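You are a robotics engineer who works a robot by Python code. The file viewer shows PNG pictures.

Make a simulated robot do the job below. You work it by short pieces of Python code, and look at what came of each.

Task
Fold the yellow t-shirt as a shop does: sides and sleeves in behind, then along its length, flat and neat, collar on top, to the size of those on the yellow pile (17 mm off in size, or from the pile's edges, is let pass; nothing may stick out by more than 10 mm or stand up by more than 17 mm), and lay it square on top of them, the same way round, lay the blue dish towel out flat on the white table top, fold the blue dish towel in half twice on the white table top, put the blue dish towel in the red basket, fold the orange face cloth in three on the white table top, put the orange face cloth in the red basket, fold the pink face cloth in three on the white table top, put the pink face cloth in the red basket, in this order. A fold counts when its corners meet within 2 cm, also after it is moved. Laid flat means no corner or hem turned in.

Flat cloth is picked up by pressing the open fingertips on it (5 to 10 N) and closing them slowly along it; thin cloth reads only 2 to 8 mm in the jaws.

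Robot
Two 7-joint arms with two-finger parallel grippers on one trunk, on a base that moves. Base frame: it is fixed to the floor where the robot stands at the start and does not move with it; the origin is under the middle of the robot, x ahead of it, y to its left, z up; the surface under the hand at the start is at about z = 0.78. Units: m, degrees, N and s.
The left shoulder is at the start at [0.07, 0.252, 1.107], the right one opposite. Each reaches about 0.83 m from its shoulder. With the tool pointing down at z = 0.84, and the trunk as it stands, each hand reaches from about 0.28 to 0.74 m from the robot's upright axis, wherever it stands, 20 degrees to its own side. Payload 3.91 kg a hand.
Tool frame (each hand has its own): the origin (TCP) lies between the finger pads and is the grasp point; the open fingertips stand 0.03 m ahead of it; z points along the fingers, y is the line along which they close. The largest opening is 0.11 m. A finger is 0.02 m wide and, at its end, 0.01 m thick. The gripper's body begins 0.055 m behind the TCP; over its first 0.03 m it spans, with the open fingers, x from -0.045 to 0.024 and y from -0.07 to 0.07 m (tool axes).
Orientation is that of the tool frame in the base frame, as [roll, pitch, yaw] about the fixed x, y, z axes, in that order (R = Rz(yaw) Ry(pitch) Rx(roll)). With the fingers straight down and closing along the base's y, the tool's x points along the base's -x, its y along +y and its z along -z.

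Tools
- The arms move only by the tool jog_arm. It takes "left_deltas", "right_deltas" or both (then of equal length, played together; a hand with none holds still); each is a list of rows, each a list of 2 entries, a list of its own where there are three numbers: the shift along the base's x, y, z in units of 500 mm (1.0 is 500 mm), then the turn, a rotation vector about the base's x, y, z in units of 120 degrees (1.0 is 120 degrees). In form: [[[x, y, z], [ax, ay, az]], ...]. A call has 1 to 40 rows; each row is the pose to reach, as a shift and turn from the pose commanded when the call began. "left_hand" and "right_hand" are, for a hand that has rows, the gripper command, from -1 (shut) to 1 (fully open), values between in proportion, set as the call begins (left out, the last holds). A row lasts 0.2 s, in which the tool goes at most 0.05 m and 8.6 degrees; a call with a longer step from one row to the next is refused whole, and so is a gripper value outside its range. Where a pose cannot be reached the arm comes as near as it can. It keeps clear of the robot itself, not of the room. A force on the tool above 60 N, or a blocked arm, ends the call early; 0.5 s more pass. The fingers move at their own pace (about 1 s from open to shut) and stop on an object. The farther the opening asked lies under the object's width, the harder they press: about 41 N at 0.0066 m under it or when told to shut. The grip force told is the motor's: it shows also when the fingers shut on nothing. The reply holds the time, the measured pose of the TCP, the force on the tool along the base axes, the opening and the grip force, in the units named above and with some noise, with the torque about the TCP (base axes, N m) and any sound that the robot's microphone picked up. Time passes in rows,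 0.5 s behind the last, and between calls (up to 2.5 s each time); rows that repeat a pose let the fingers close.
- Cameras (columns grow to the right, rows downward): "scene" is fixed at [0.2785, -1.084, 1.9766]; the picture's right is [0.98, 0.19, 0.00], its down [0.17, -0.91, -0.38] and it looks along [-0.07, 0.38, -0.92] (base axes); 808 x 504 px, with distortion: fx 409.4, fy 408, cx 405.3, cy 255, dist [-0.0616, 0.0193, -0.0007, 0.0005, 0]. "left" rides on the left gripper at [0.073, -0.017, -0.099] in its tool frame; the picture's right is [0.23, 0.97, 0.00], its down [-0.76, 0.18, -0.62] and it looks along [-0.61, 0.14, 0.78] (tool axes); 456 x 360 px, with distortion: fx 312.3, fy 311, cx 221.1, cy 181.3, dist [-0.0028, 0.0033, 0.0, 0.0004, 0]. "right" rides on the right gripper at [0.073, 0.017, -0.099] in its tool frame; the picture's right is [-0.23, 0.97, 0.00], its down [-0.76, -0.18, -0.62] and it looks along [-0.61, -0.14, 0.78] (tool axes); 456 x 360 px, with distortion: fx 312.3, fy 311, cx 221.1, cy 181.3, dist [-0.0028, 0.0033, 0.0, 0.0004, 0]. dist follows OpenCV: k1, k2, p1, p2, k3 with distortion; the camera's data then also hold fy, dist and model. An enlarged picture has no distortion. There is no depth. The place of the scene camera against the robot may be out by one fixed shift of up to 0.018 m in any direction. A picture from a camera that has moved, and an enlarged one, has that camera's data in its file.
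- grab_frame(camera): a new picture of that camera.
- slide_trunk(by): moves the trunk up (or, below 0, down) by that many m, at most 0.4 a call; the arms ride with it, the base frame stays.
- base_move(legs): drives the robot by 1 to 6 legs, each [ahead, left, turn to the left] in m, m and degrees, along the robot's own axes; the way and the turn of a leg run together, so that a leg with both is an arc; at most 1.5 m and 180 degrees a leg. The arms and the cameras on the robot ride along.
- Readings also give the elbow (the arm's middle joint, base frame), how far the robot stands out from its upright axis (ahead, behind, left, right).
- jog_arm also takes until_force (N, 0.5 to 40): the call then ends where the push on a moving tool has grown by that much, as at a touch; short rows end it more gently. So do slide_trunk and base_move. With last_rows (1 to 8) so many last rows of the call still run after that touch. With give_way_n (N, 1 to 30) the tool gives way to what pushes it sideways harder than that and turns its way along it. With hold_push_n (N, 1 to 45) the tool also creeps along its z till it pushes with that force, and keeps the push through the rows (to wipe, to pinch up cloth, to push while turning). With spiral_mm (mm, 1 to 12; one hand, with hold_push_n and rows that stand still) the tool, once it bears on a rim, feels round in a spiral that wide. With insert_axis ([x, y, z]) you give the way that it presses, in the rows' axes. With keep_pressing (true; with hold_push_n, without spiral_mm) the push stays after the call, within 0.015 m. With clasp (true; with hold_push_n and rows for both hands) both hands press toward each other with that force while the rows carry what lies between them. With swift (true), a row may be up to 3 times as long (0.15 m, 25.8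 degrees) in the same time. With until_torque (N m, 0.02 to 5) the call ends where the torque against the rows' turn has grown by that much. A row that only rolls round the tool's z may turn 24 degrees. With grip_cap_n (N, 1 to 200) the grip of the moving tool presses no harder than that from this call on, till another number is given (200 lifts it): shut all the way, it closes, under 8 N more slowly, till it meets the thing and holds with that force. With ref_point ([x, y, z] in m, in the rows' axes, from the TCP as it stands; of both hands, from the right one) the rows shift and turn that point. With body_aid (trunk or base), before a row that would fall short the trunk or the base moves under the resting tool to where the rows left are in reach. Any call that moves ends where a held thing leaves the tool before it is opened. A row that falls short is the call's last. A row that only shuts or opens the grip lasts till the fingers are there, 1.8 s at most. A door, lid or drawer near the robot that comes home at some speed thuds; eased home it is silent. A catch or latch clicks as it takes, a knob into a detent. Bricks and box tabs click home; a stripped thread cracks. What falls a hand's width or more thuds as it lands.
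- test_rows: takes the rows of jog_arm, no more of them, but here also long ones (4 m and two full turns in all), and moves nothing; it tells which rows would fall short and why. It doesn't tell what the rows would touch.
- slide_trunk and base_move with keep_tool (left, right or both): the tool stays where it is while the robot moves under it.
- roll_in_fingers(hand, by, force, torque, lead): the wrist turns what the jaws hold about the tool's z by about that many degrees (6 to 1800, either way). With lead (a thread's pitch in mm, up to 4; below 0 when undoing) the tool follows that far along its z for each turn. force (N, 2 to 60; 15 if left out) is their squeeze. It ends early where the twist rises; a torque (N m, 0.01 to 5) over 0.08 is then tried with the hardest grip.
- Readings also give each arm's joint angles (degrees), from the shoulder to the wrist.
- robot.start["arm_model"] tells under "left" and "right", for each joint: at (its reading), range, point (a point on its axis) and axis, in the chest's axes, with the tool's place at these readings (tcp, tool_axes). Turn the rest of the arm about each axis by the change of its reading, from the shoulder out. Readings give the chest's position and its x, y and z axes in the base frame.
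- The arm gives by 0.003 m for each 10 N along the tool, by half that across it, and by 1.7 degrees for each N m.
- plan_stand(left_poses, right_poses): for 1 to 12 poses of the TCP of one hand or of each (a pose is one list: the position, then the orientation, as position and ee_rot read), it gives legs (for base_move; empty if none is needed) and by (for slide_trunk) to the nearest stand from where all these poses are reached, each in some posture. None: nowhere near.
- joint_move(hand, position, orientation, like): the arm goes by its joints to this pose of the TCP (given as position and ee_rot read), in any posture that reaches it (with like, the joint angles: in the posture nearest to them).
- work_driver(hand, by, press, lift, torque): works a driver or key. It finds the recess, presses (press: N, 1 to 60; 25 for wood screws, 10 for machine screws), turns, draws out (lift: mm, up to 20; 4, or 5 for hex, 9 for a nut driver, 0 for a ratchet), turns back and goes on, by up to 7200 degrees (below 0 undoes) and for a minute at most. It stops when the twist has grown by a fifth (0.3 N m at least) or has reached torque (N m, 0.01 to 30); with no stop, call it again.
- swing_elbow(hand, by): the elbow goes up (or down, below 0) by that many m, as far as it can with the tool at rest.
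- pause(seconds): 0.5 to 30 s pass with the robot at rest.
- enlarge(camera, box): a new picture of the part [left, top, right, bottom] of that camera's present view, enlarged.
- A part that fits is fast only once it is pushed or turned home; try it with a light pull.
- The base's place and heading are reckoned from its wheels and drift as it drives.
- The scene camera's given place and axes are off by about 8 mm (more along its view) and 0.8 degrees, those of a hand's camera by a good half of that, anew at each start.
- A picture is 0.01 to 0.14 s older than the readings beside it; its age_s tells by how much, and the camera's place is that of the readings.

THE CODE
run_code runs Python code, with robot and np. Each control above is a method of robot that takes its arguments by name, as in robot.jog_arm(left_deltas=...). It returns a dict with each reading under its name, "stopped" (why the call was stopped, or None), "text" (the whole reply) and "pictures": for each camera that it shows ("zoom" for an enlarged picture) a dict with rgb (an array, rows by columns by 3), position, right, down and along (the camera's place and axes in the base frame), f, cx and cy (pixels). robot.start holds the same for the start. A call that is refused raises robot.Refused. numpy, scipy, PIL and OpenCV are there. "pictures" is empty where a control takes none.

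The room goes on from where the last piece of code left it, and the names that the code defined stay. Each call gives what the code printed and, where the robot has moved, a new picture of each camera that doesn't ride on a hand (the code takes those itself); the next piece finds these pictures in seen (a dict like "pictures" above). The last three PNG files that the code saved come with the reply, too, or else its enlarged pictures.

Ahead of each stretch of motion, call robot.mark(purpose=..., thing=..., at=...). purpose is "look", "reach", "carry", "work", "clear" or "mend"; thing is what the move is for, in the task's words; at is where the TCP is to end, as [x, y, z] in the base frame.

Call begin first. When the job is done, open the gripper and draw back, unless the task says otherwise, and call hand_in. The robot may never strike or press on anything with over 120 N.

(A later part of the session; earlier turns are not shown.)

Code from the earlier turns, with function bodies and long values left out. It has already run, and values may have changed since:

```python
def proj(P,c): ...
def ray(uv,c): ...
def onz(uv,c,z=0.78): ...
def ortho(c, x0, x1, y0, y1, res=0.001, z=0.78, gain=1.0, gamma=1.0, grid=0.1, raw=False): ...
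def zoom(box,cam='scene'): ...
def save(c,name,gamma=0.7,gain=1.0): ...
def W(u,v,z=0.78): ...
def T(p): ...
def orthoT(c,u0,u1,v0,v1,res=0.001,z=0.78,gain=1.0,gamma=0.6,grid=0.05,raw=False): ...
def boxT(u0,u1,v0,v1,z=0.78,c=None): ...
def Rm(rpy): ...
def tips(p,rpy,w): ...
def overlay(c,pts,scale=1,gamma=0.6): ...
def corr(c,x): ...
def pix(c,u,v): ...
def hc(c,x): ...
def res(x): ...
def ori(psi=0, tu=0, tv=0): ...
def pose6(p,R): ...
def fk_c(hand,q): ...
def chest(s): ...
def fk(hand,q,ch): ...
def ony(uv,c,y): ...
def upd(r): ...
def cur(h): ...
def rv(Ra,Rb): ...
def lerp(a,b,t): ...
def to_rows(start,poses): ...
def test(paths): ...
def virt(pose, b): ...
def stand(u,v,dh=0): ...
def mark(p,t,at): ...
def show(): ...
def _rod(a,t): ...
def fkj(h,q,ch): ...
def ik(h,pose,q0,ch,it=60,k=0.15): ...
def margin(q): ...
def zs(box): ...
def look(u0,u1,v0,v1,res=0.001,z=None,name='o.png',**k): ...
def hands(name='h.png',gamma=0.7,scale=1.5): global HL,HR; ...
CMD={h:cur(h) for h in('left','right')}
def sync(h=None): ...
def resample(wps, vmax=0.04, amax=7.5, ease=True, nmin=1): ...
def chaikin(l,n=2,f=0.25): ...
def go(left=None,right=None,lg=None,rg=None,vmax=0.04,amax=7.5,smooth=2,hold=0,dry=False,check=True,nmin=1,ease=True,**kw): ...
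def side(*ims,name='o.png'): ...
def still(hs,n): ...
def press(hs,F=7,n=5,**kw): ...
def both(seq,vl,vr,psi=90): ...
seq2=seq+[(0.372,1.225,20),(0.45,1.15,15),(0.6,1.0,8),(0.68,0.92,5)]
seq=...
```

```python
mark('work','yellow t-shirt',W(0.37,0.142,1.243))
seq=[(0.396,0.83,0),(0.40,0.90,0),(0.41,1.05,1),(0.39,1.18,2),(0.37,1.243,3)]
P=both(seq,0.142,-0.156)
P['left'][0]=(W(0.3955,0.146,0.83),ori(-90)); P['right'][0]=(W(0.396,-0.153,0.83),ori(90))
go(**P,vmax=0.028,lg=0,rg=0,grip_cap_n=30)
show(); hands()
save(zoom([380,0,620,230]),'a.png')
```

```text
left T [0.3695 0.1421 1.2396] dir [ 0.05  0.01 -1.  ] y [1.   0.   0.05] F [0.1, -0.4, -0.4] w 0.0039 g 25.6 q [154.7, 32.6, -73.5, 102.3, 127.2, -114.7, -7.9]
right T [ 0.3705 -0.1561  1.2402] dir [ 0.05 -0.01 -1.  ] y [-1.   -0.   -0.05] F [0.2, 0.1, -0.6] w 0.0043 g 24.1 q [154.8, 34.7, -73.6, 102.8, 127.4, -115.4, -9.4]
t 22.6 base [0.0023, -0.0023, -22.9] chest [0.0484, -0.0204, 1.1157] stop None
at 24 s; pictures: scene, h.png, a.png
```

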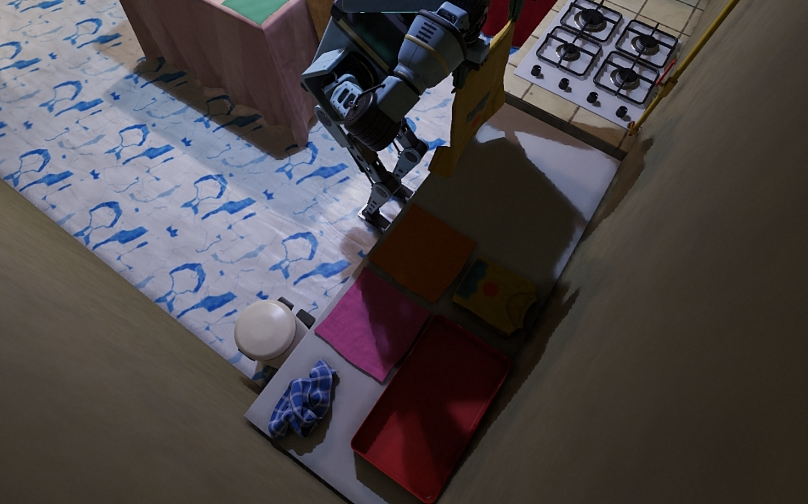

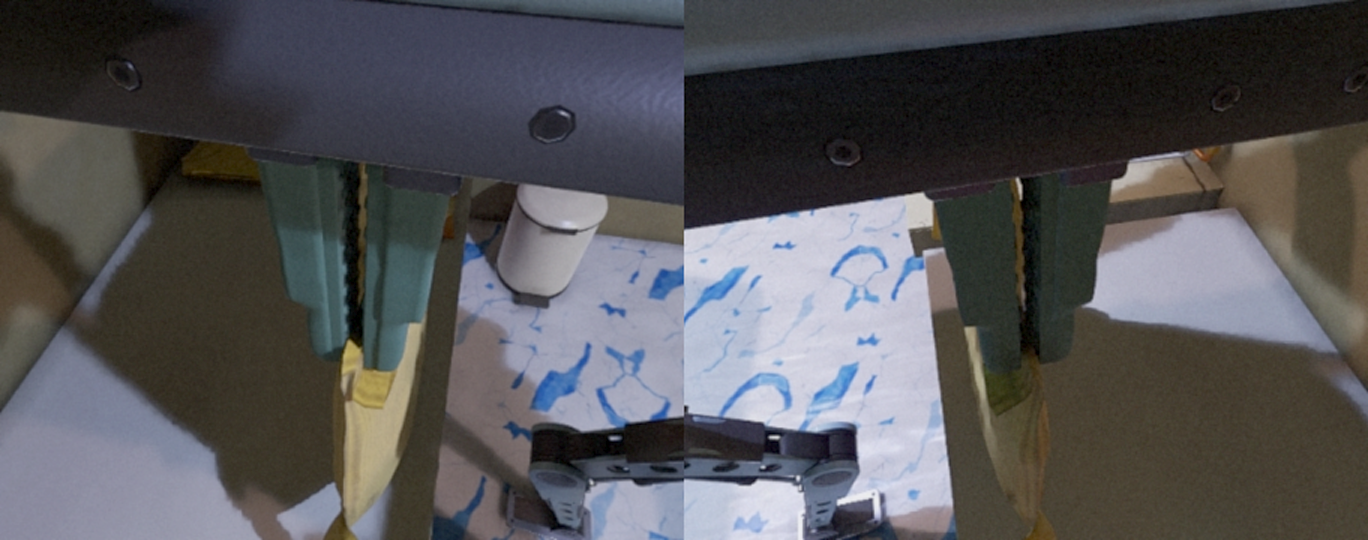

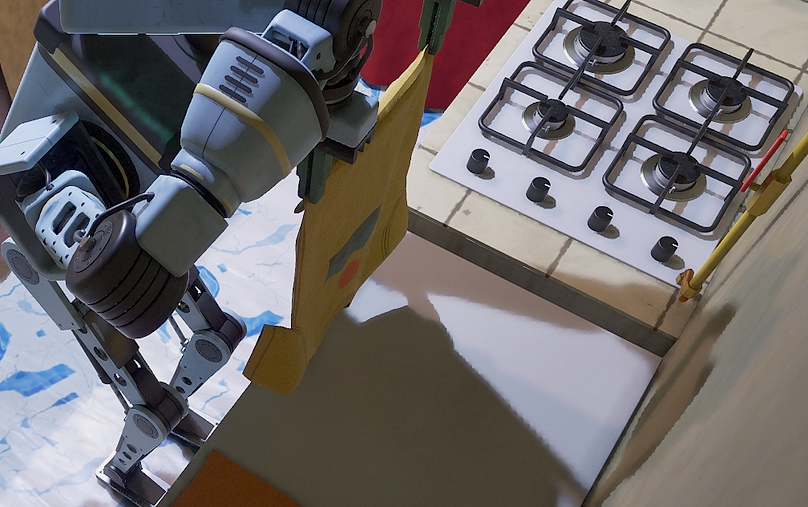

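```python
mark('work','yellow t-shirt',W(0.775,0.142,0.83))
seq=[(0.40,1.222,3),(0.45,1.168,3),(0.55,1.065,2),(0.62,0.995,0)]
go(**both(seq,0.142,-0.156),vmax=0.025)
show()
save(zoom([400,60,640,260]),'a.png')
c=look(0.28,0.89,-0.32,0.32,res=0.0008,z=0.785)
```

```text
left T [0.6198 0.1419 0.9918] dir [-0.    0.01 -1.  ] y [1. 0. 0.] F [-0.1, -0.2, -0.1] w 0.0039 g 25.5 q [129.4, 20.7, -93.5, 67.2, 98.3, -93.9, -43.3]
right T [ 0.6207 -0.1566  0.9922] dir [ 0.   -0.01 -1.  ] y [-1. -0. -0.] F [0.0, -0.3, 0.1] w 0.0043 g 24.4 q [128.9, 22.7, -92.5, 68.2, 97.3, -94.5, -44.6]
t 27.5 base [0.0023, -0.0023, -22.9] chest [0.0484, -0.0206, 1.1139] stop None
at 28 s; pictures: scene, a.png, o.png
```

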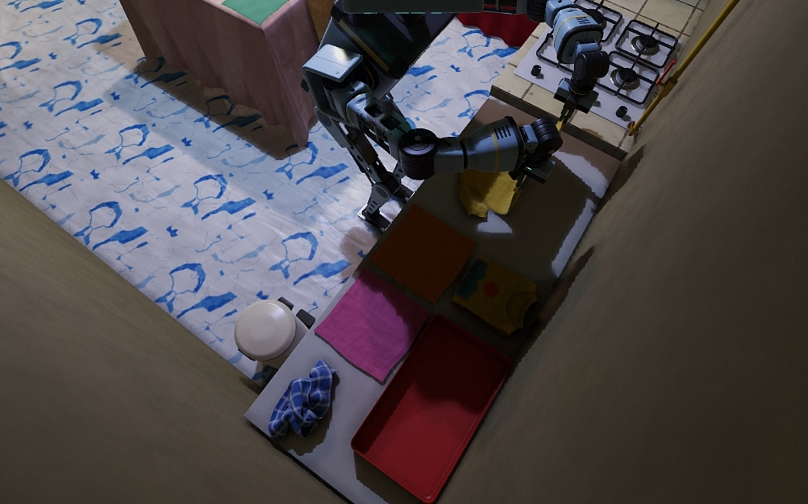

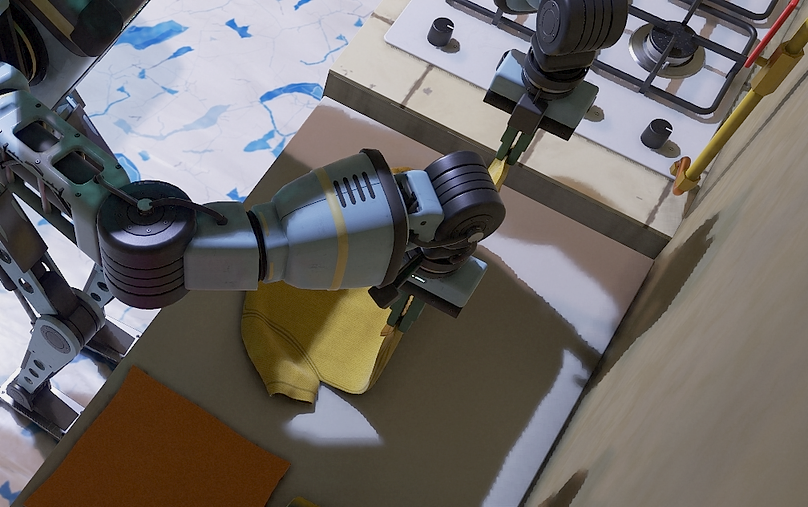

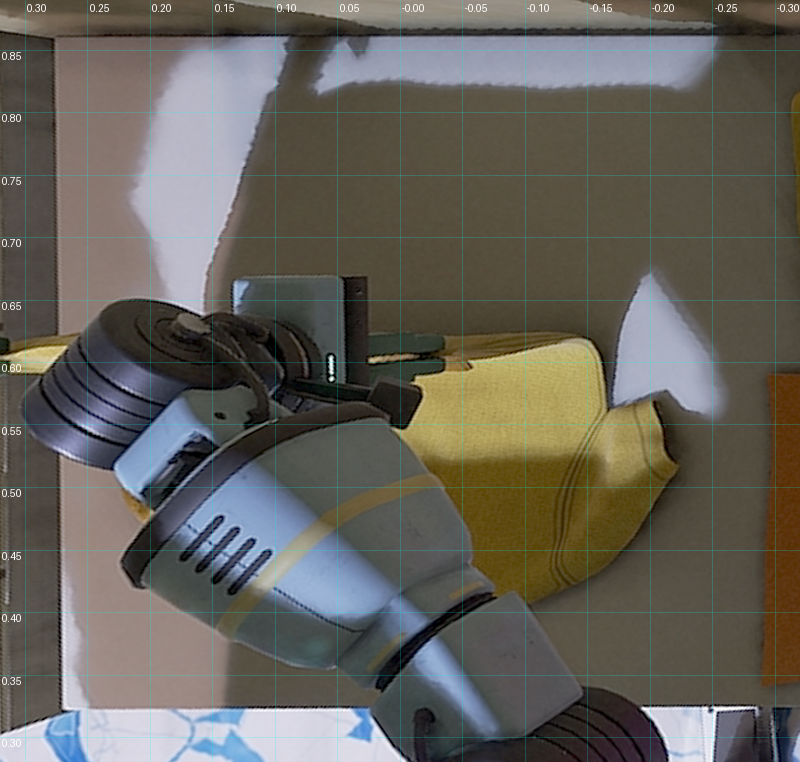

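```python
save(zoom([445,165,525,230]),'a.png',gamma=0.55)
hands()
```

```text
at 28 s; pictures: a.png, h.png
```

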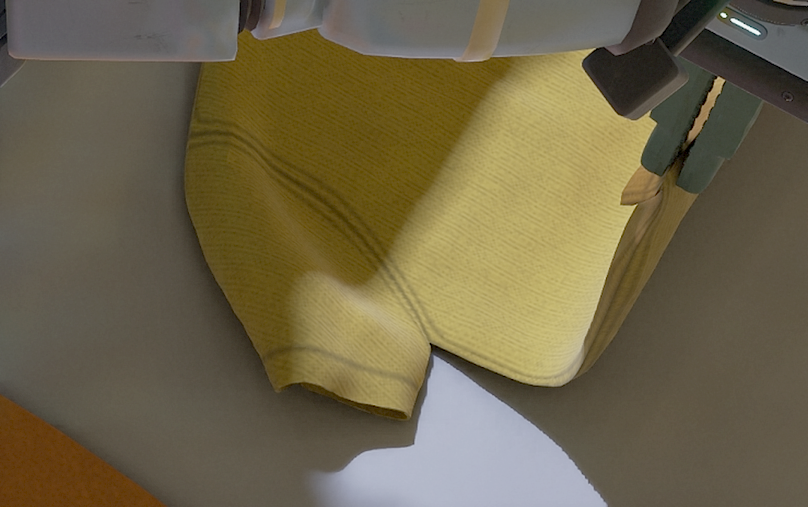

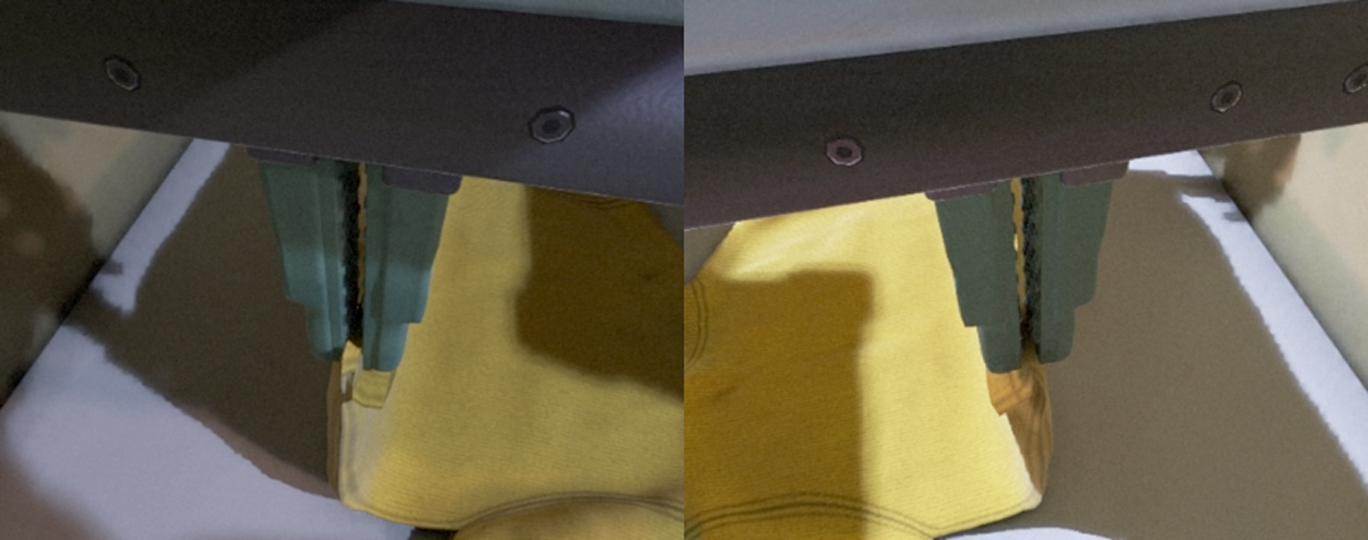

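```python
r=upd(robot.base_move(legs=[[0.10,0,0]],keep_tool='both')); sync(); show()
seq=[(0.70,0.915,3),(0.76,0.853,8),(0.786,0.829,10)]
go(**both(seq,0.142,-0.156),vmax=0.022)
show(); hands()
c=look(0.28,0.89,-0.32,0.32,res=0.0008,z=0.785)
```

```text
left T [0.6188 0.1419 0.9914] dir [-0.  0. -1.] y [ 1.  0. -0.] F [0.3, -0.2, -0.2] w 0.0039 g 25.9 q [130.1, 32.5, -92.2, 96.9, 99.5, -92.8, -25.3]
right T [ 0.6193 -0.1567  0.9922] dir [-0. -0. -1.] y [-1.  0.  0.] F [0.3, 0.1, 0.0] w 0.0043 g 23.9 q [130.0, 34.5, -92.0, 97.5, 99.5, -93.1, -27.0]
t 30.6 base [0.0916, -0.0422, -22.8] chest [0.1389, -0.0588, 1.1179] stop None
left T [0.7853 0.1419 0.8295] dir [ 0.17  0.   -0.99] y [ 0.99 -0.    0.17] F [-0.3, -0.1, -0.1] w 0.0039 g 25.6 q [112.5, 14.0, -96.2, 51.4, 83.5, -72.3, -50.7]
right T [ 0.7856 -0.1567  0.8294] dir [ 0.18  0.   -0.98] y [-0.98 -0.   -0.18] F [-0.2, -0.2, 0.0] w 0.0043 g 23.9 q [112.6, 16.0, -96.3, 52.9, 83.6, -71.8, -51.4]
t 33.6 base [0.0915, -0.0421, -22.8] chest [0.1383, -0.0585, 1.1202] stop None
at 34 s; pictures: scene, h.png, o.png
```

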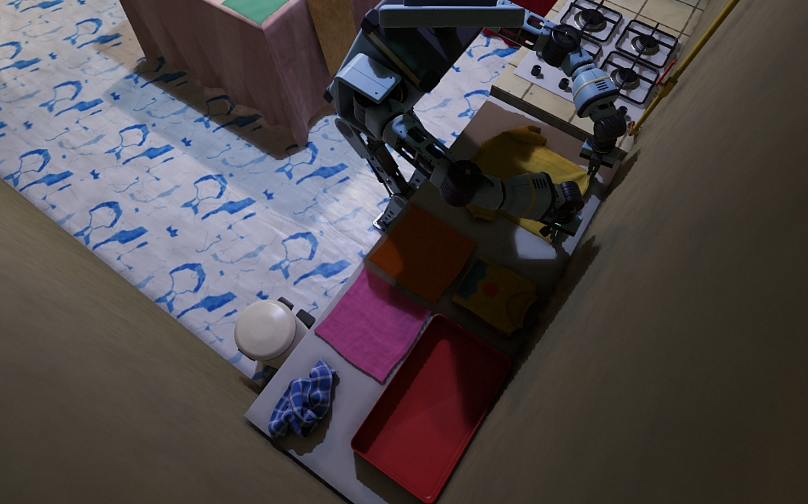

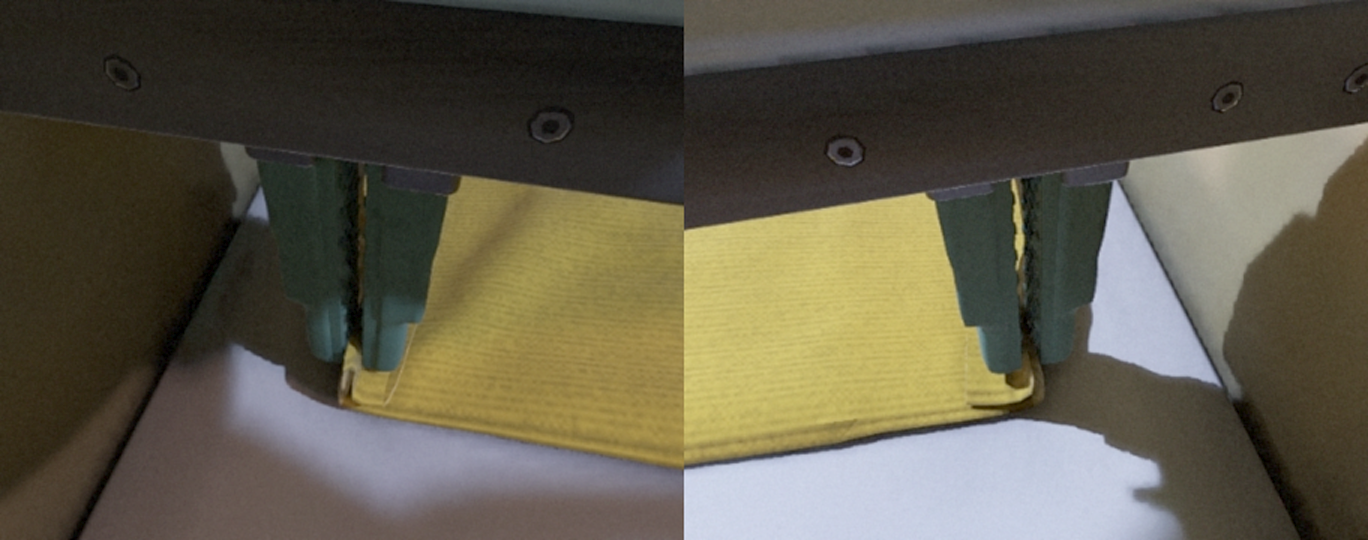

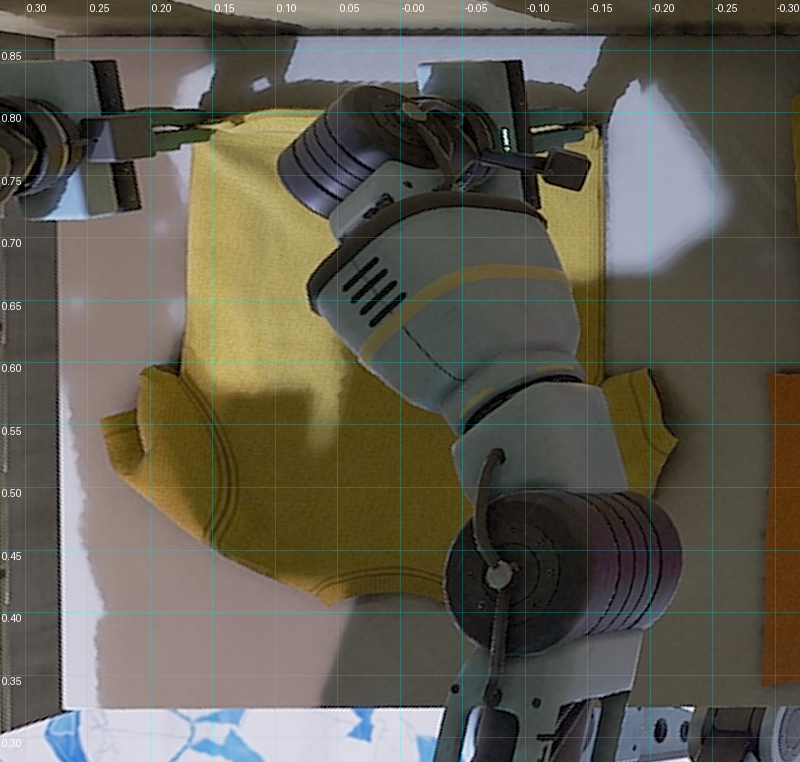

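```python
mark('clear','yellow t-shirt',W(0.47,0.22,0.97))
go(left=[(W(0.788,0.142,0.836),ori(-90,10))],right=[(W(0.788,-0.156,0.836),ori(90,10))],lg=0.036,rg=0.036,hold=2)
go(left=[(W(0.788,0.142,0.90),ori(-88,10)),(W(0.62,0.19,0.98),ori(-45,5)),(W(0.47,0.21,0.97),ori(0))],
   right=[(W(0.788,-0.156,0.90),ori(88,10)),(W(0.62,-0.22,0.98),ori(45,5)),(W(0.45,-0.24,0.97),ori(0))],lg=0.07,rg=0.07)
show(); hands()
c=look(0.28,0.89,-0.32,0.32,res=0.0008,z=0.785)
save(zoom([490,100,570,160]),'a.png',gamma=0.55)
```

```text
left T [0.4697 0.2103 0.9709] dir [ 0. -0. -1.] y [-0.  1. -0.] F [0.1, -0.2, 0.0] w 0.0698 g 0.1 q [131.8, 54.6, -93.3, 133.5, 100.2, -89.9, 78.9]
right T [ 0.4496 -0.2401  0.9702] dir [-0. -0. -1.] y [ 0.  1. -0.] F [-0.3, -0.2, 0.2] w 0.0702 g 0.0 q [132.4, 61.6, -93.4, 137.9, 100.5, -91.0, 76.3]
t 37.9 base [0.0916, -0.0421, -22.8] chest [0.1385, -0.0581, 1.1189] stop None
at 38 s; pictures: scene, h.png, o.png, a.png
```

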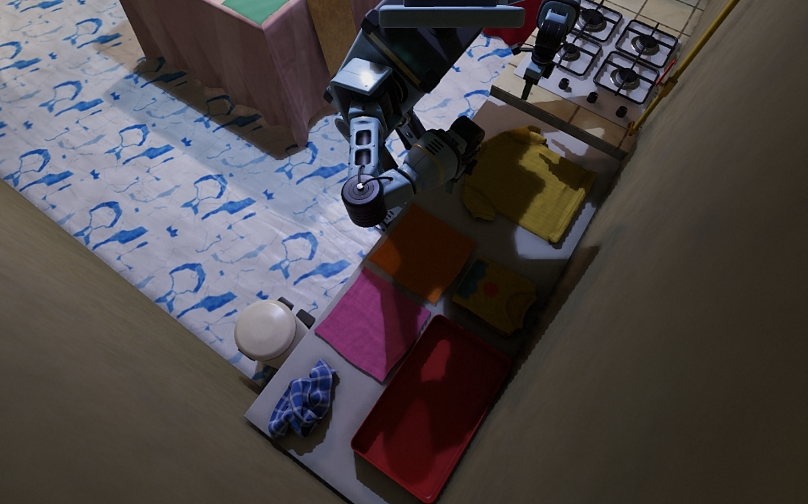

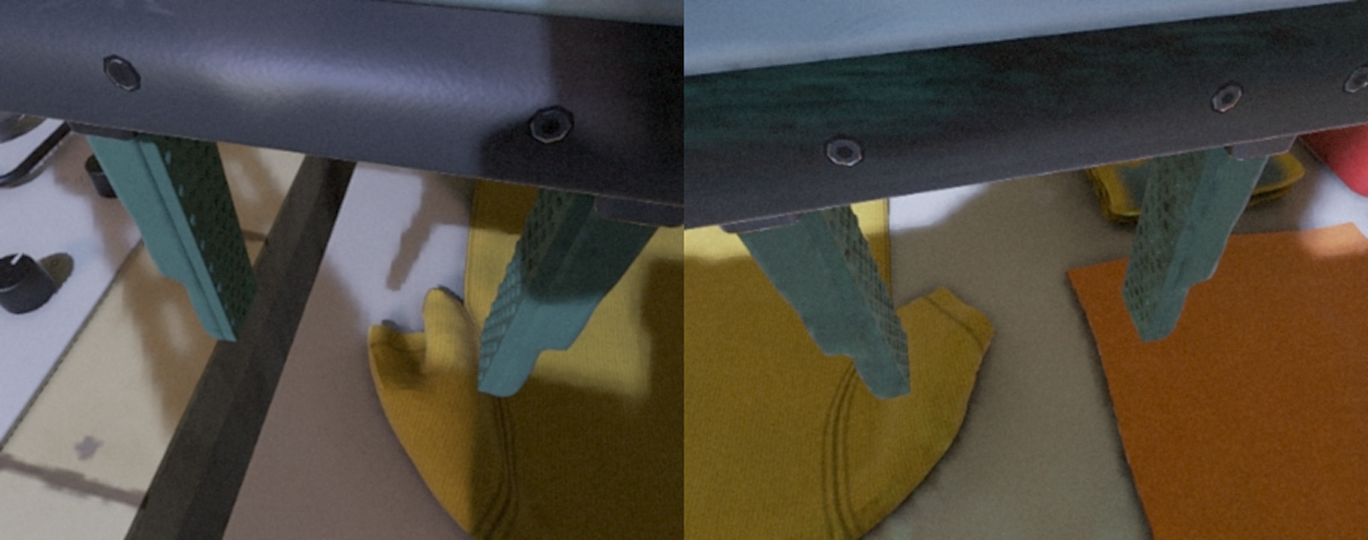

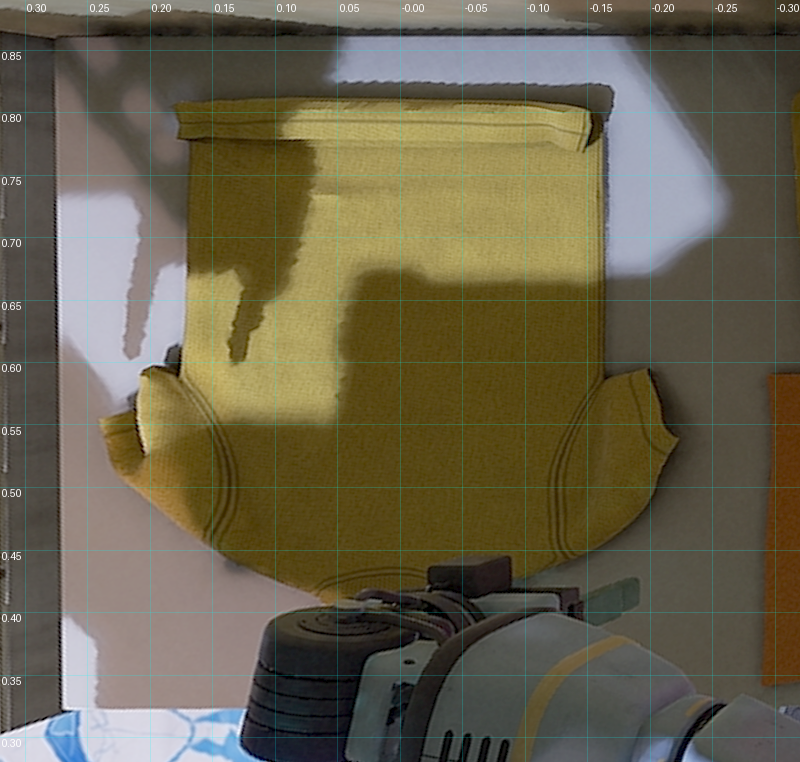

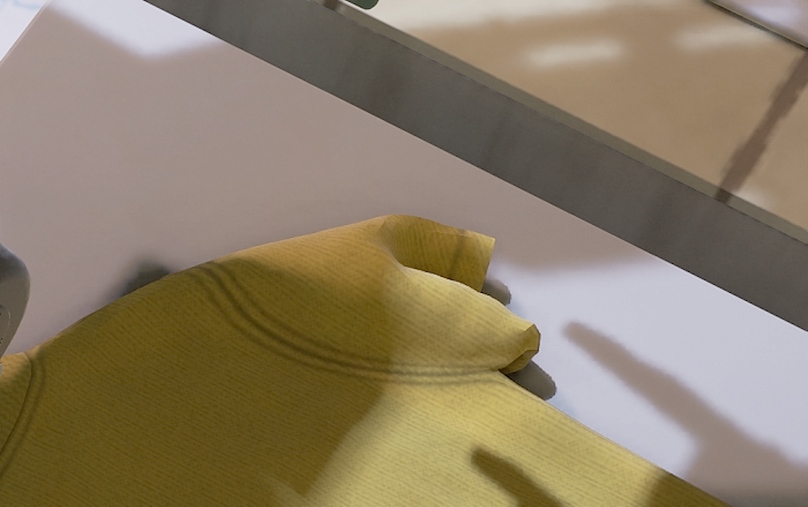

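```python
def handsT(u0,u1,vl,vr,wv=0.25,res=0.0005,z=0.786,**k):
    global HL,HR
    HL=robot.grab_frame(camera='left')['pictures']['left']; HR=robot.grab_frame(camera='right')['pictures']['right']
    side(orthoT(HL,u0,u1,vl-wv/2,vl+wv/2,res=res,z=z,**k),orthoT(HR,u0,u1,vr-wv/2,vr+wv/2,res=res,z=z,**k),name='ho.png')
mark('mend','yellow t-shirt',W(0.535,0.225,0.815))
go(left=[(W(0.505,0.222,0.875),ori(0))],right=[(W(0.50,-0.215,0.875),ori(0))],lg=0.0,rg=0.0,hold=1)
show(); hands(); handsT(0.42,0.68,0.2,-0.2)
```

```text
left T [0.5043 0.2222 0.875 ] dir [ 0. -0. -1.] y [ 0.  1. -0.] F [-0.2, -0.2, 0.1] w 0.0211 g 0.0 q [121.2, 54.1, -101.2, 126.9, 85.2, -81.5, 72.9]
right T [ 0.4999 -0.2146  0.875 ] dir [ 0. -0. -1.] y [-0.  1. -0.] F [-0.1, 0.0, 0.2] w 0.0215 g 0.0 q [121.5, 52.8, -101.7, 127.6, 85.1, -81.5, 75.0]
t 39.4 base [0.0915, -0.0421, -22.8] chest [0.1384, -0.0582, 1.1193] stop None
at 40 s; pictures: scene, h.png, ho.png
```

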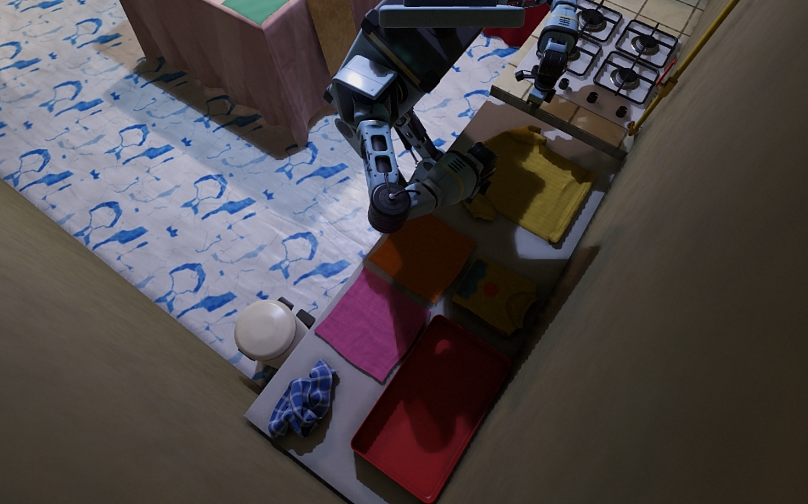

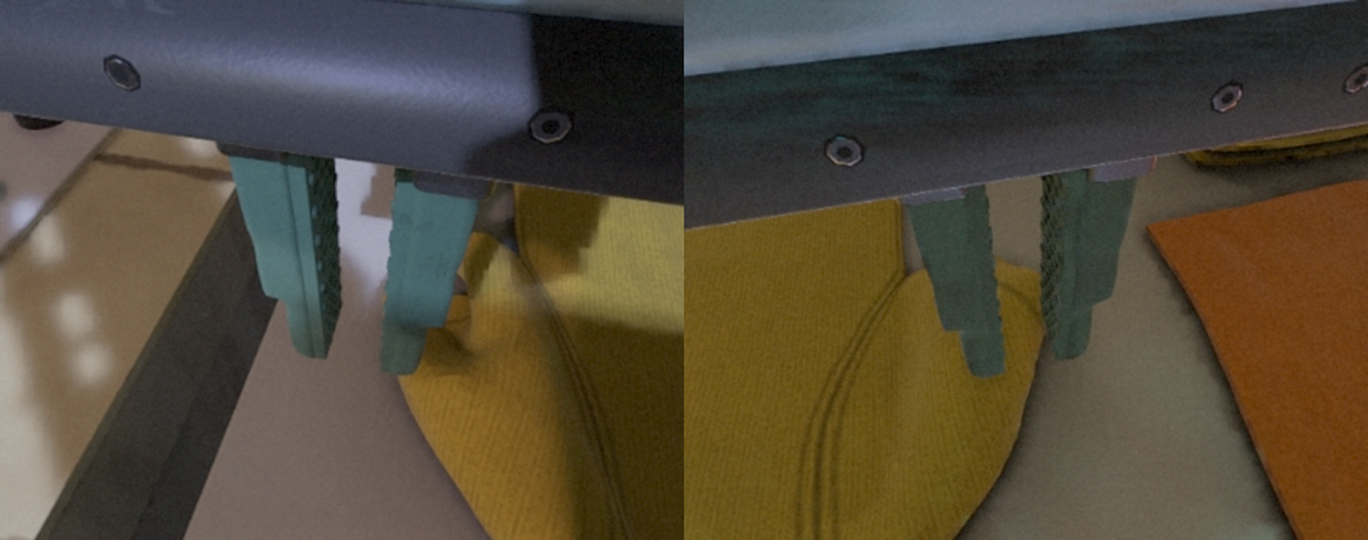

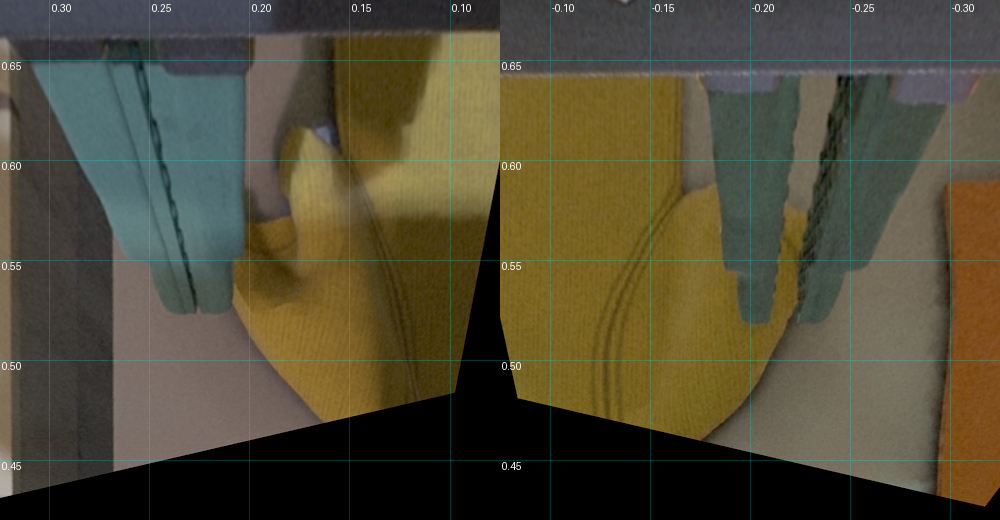

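```python
mark('mend','yellow t-shirt',W(0.50,0.238,0.816))
go(left=[(W(0.53,0.125,0.86),ori(0)),(W(0.535,0.118,0.820),ori(0))],right=[(W(0.53,-0.13,0.86),ori(0)),(W(0.535,-0.122,0.820),ori(0))])
press(('left','right'),2,4); show()
pl,pr=T(CMD['left'][0]),T(CMD['right'][0])
go(left=[(W(0.50,0.238,pl[2]),ori(0))],right=[(W(0.50,-0.254,pr[2]),ori(0))],vmax=0.012,hold_push_n=2)
show(); hands()
c=look(0.28,0.89,-0.32,0.32,res=0.0008,z=0.785)
```

```text
left T [0.5347 0.1182 0.8176] dir [ 0. -0. -1.] y [ 0.  1. -0.] F [0.0, -0.1, 0.3] w 0.0 g 0.1 q [114.4, 33.4, -102.4, 113.4, 80.1, -77.8, 81.4]
right T [ 0.5343 -0.1219  0.8173] dir [ 0. -0. -1.] y [ 0.  1. -0.] F [0.0, 0.2, -0.1] w 0.0004 g 0.1 q [114.9, 33.6, -103.0, 113.6, 80.2, -77.7, 81.5]
t 42.6 base [0.0916, -0.0421, -22.8] chest [0.1386, -0.0587, 1.1175] stop None
left T [0.4997 0.2381 0.8156] dir [ 0.  0. -1.] y [0. 1. 0.] F [-0.1, -0.7, 1.2] w 0.0 g 0.1 q [113.9, 55.9, -103.8, 125.5, 76.7, -77.2, 71.4]
right T [ 0.5005 -0.2541  0.814 ] dir [-0. -0. -1.] y [-0.  1. -0.] F [0.0, -0.1, 0.0] w 0.0004 g 0.1 q [114.1, 58.2, -104.4, 125.2, 76.9, -76.6, 68.7]
t 45.7 base [0.0916, -0.0421, -22.8] chest [0.1386, -0.0587, 1.1175] stop None
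at 46 s; pictures: scene, h.png, o.png
```

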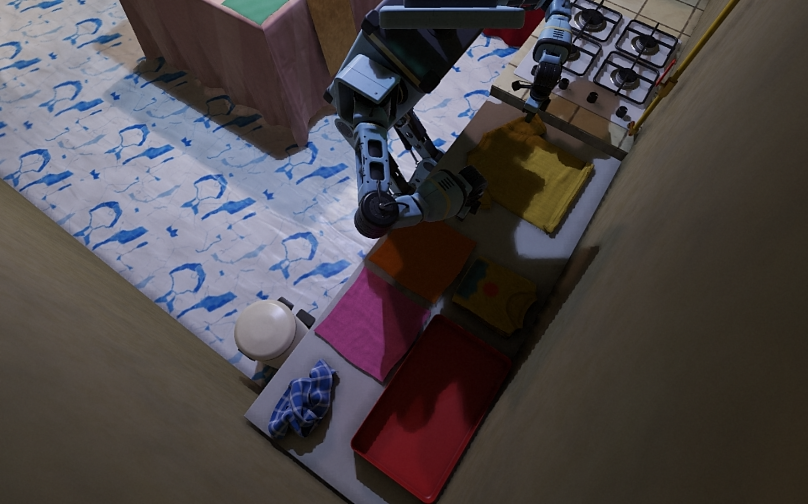

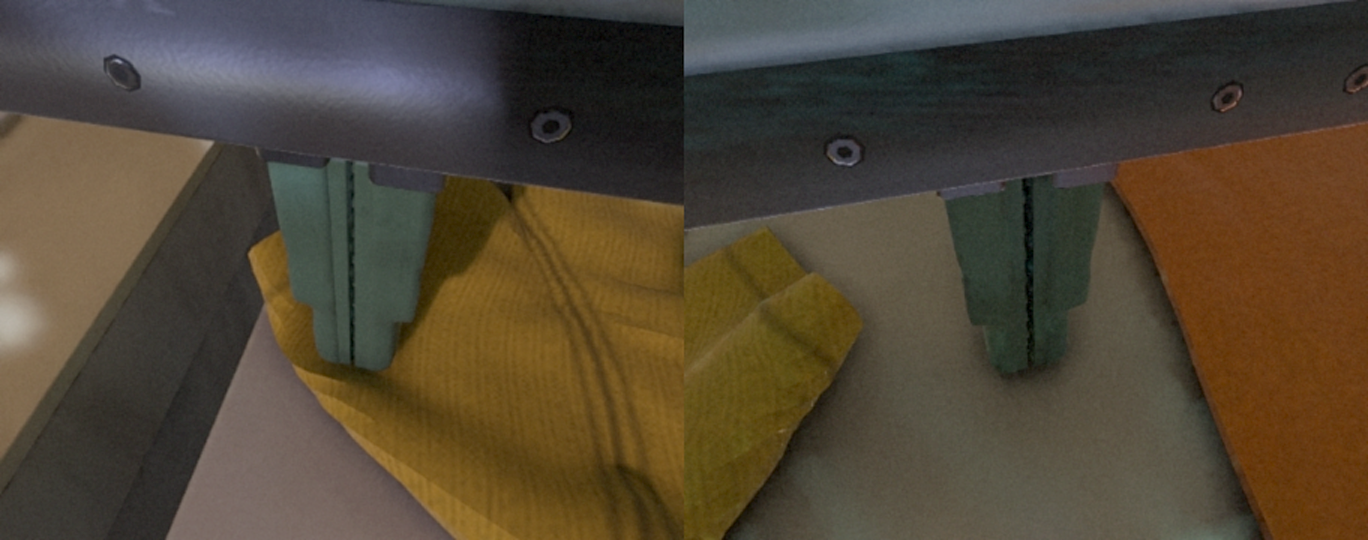

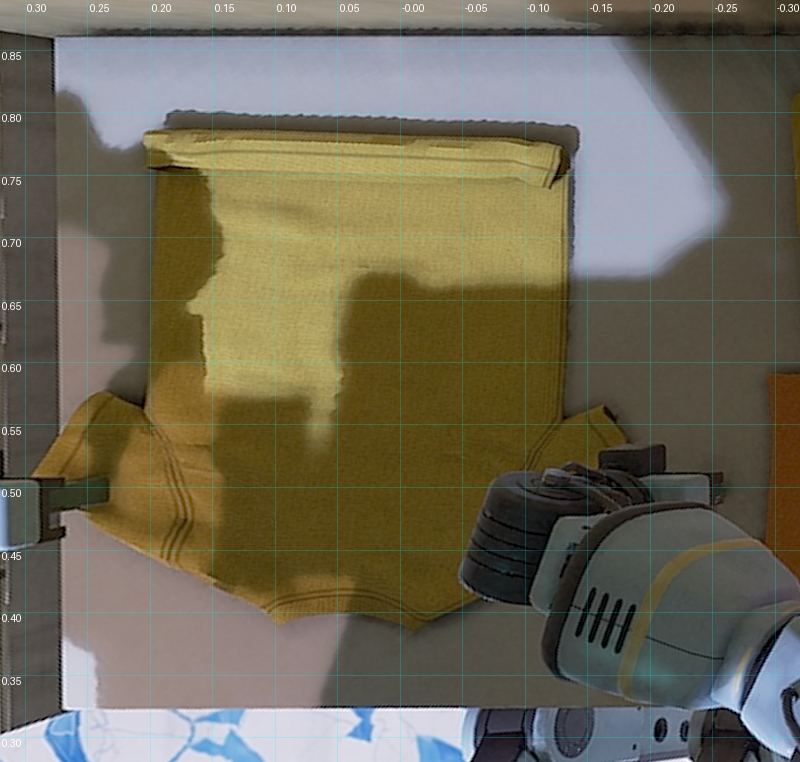

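```python
handsT(0.42,0.64,0.2,-0.18,z=0.786,res=0.0004)
save(zoom([0,60,456,360],'right')['rgb'][::-1,::-1],'a.png')
```

```text
at 46 s; pictures: ho.png, a.png
```

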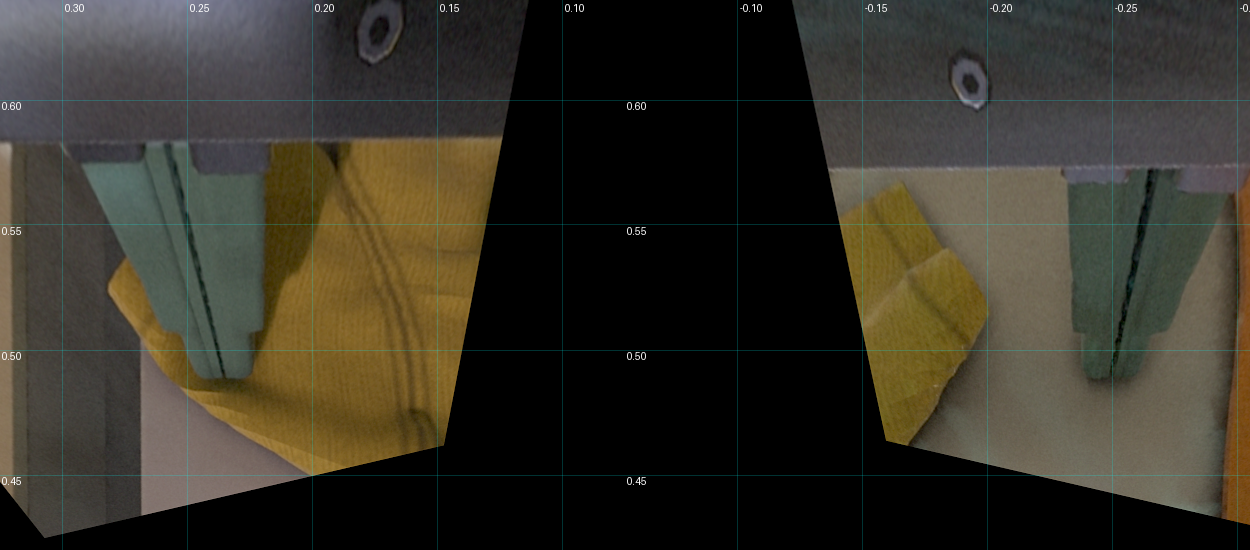

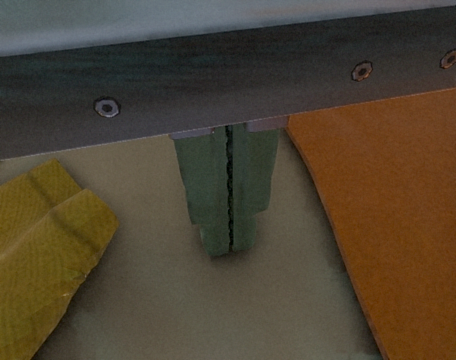

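```python
mark('mend','yellow t-shirt',W(0.466,-0.256,0.816))
go(right=[(W(0.50,-0.245,0.845),ori(0)),(W(0.503,-0.195,0.848),ori(0)),(W(0.504,-0.190,0.821),ori(0))])
press(('left','right'),4,5); show()
pl,pr=T(CMD['left'][0]),T(CMD['right'][0])
go(left=[(W(pl[0],pl[1],pl[2]),ori(0)),(W(0.484,0.202,pl[2]),ori(0))],right=[(W(0.480,-0.217,pr[2]),ori(0)),(W(0.467,-0.254,pr[2]),ori(0))],vmax=0.012,hold_push_n=4,smooth=1)
show(); hands()
c=look(0.28,0.89,-0.32,0.32,res=0.0008,z=0.785)
```

```text
left T [0.4999 0.2378 0.8151] dir [ 0.  0. -1.] y [0. 1. 0.] F [-0.3, 0.1, 3.4] w 0.0 g 0.1 q [113.7, 55.7, -103.8, 125.3, 76.6, -77.1, 71.5]
right T [ 0.5037 -0.1903  0.8158] dir [-0.01  0.   -1.  ] y [-0.  1.  0.] F [0.5, -0.1, 3.0] w 0.0008 g 0.2 q [113.5, 47.2, -103.2, 123.2, 77.5, -77.6, 77.7]
t 48.2 base [0.0916, -0.0421, -22.8] chest [0.1383, -0.0586, 1.1179] stop None
left T [0.4839 0.2021 0.815 ] dir [ 0.  0. -1.] y [-0.  1.  0.] F [0.8, 0.4, 4.6] w 0.0 g 0.1 q [112.3, 50.6, -102.9, 127.8, 75.1, -78.6, 79.3]
right T [ 0.4674 -0.2535  0.8141] dir [ 0.  0. -1.] y [-0.  1.  0.] F [0.9, 1.1, 3.3] w 0.0008 g 0.0 q [112.7, 61.2, -104.5, 131.8, 73.9, -77.1, 72.7]
t 50.3 base [0.0916, -0.0421, -22.8] chest [0.1383, -0.0584, 1.1179] stop None
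at 50 s; pictures: scene, h.png, o.png
```

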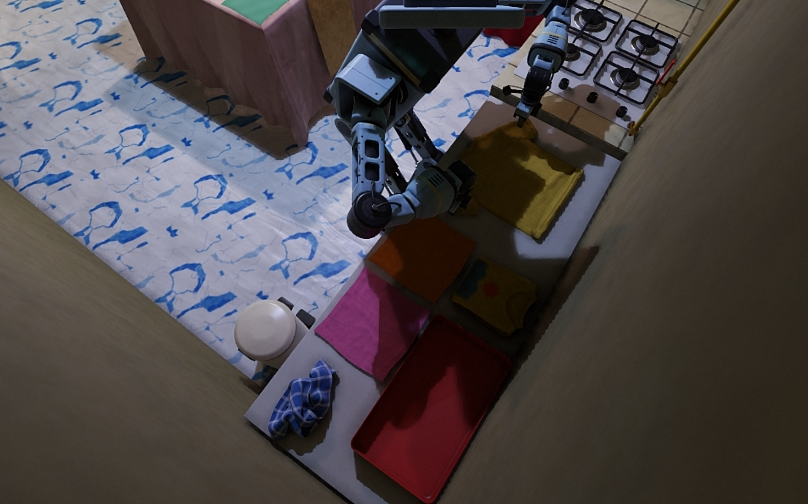

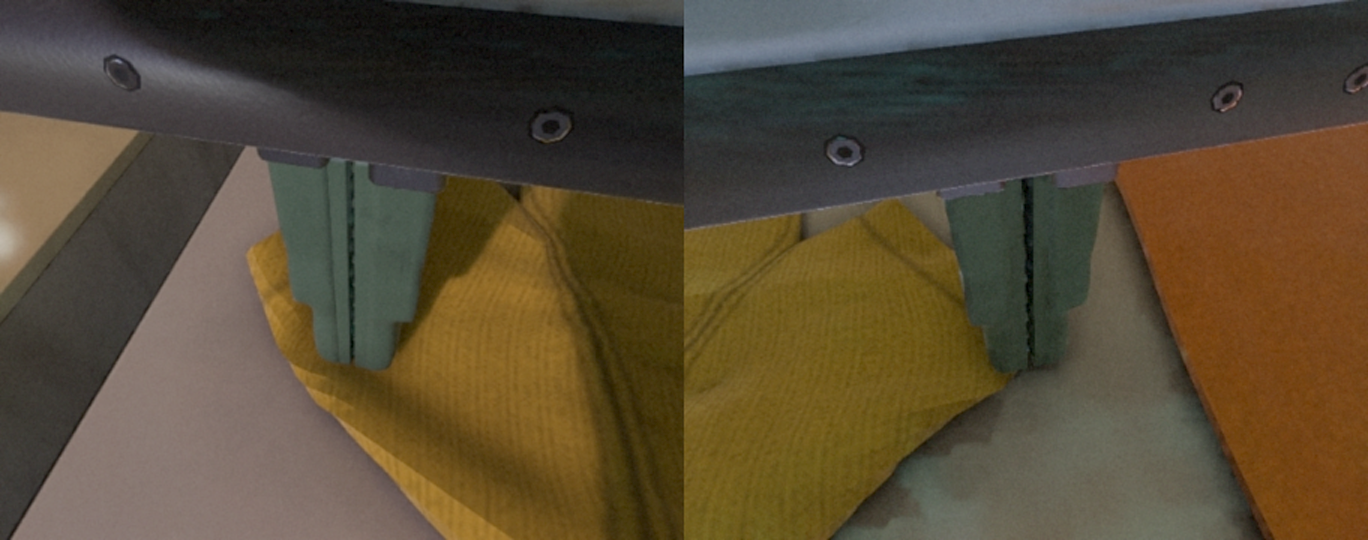

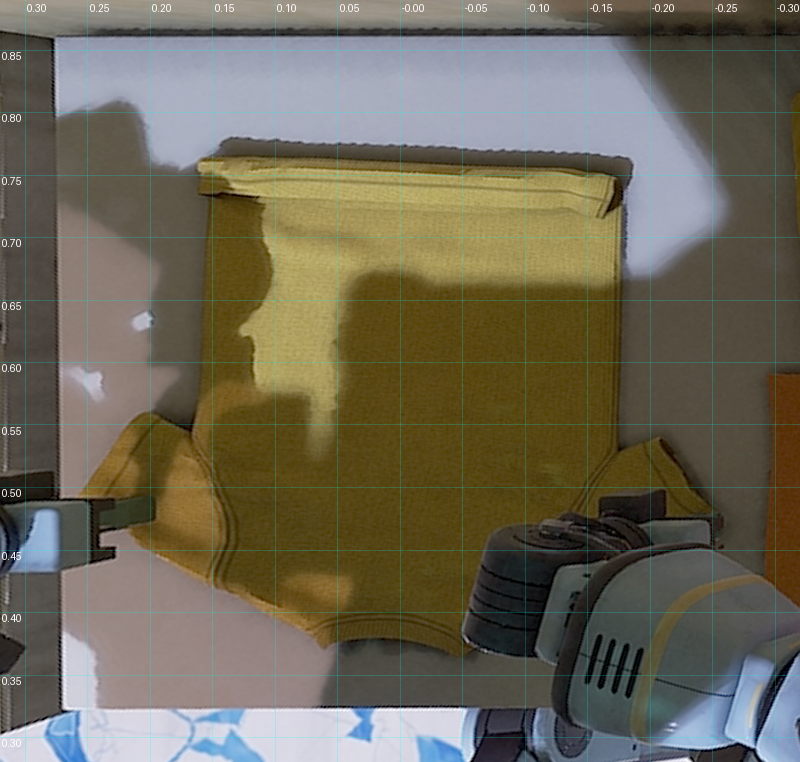

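```python
def tp(u,v,z,R): return (W(u,v,z)-0.03*R[:,2],R)
mark('mend','yellow t-shirt',W(0.81,0.09,0.822))
R1=ori(0,20)
go(left=[tp(0.484,0.202,0.83,ori(0)),tp(0.62,0.12,0.85,ori(0,12)),tp(0.70,0.088,0.7935,R1)],
   right=[tp(0.467,-0.254,0.83,ori(0)),tp(0.61,-0.14,0.85,ori(0,12)),tp(0.688,-0.108,0.7935,R1)],lg=0.07,rg=0.07)
show(); hands('h0.png')
go(left=[tp(0.825,0.085,0.7925,R1)],right=[tp(0.813,-0.111,0.7925,R1)],vmax=0.02)
show(); hands()
```

```text
left T [0.6907 0.0874 0.8205] dir [ 0.34 -0.   -0.94] y [-0.  1. -0.] F [-0.2, -0.2, 0.2] w 0.0694 g 0.1 q [113.4, 22.7, -100.5, 89.2, 65.4, -70.3, 73.2]
right T [ 0.6777 -0.1085  0.82  ] dir [ 0.34 -0.   -0.94] y [ 0.  1. -0.] F [-0.3, 0.0, -0.2] w 0.0698 g 0.0 q [113.5, 26.6, -100.9, 94.2, 64.0, -70.8, 74.5]
t 52.6 base [0.0916, -0.0421, -22.8] chest [0.1387, -0.0589, 1.1171] stop None
left T [0.8147 0.0848 0.8197] dir [ 0.34 -0.01 -0.94] y [-0.    1.   -0.01] F [-0.1, 0.3, 0.4] w 0.0694 g 0.0 q [110.0, 5.5, -93.9, 44.1, 73.9, -65.1, 43.5]
right T [ 0.8017 -0.111   0.8188] dir [ 0.34  0.   -0.94] y [0. 1. 0.] F [-0.3, -0.2, 0.0] w 0.0698 g 0.1 q [110.9, 12.3, -96.1, 54.6, 73.0, -64.8, 47.8]
t 54.5 base [0.0916, -0.0421, -22.8] chest [0.1386, -0.0587, 1.1175] stop None
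at 55 s; pictures: scene, h0.png, h.png
```

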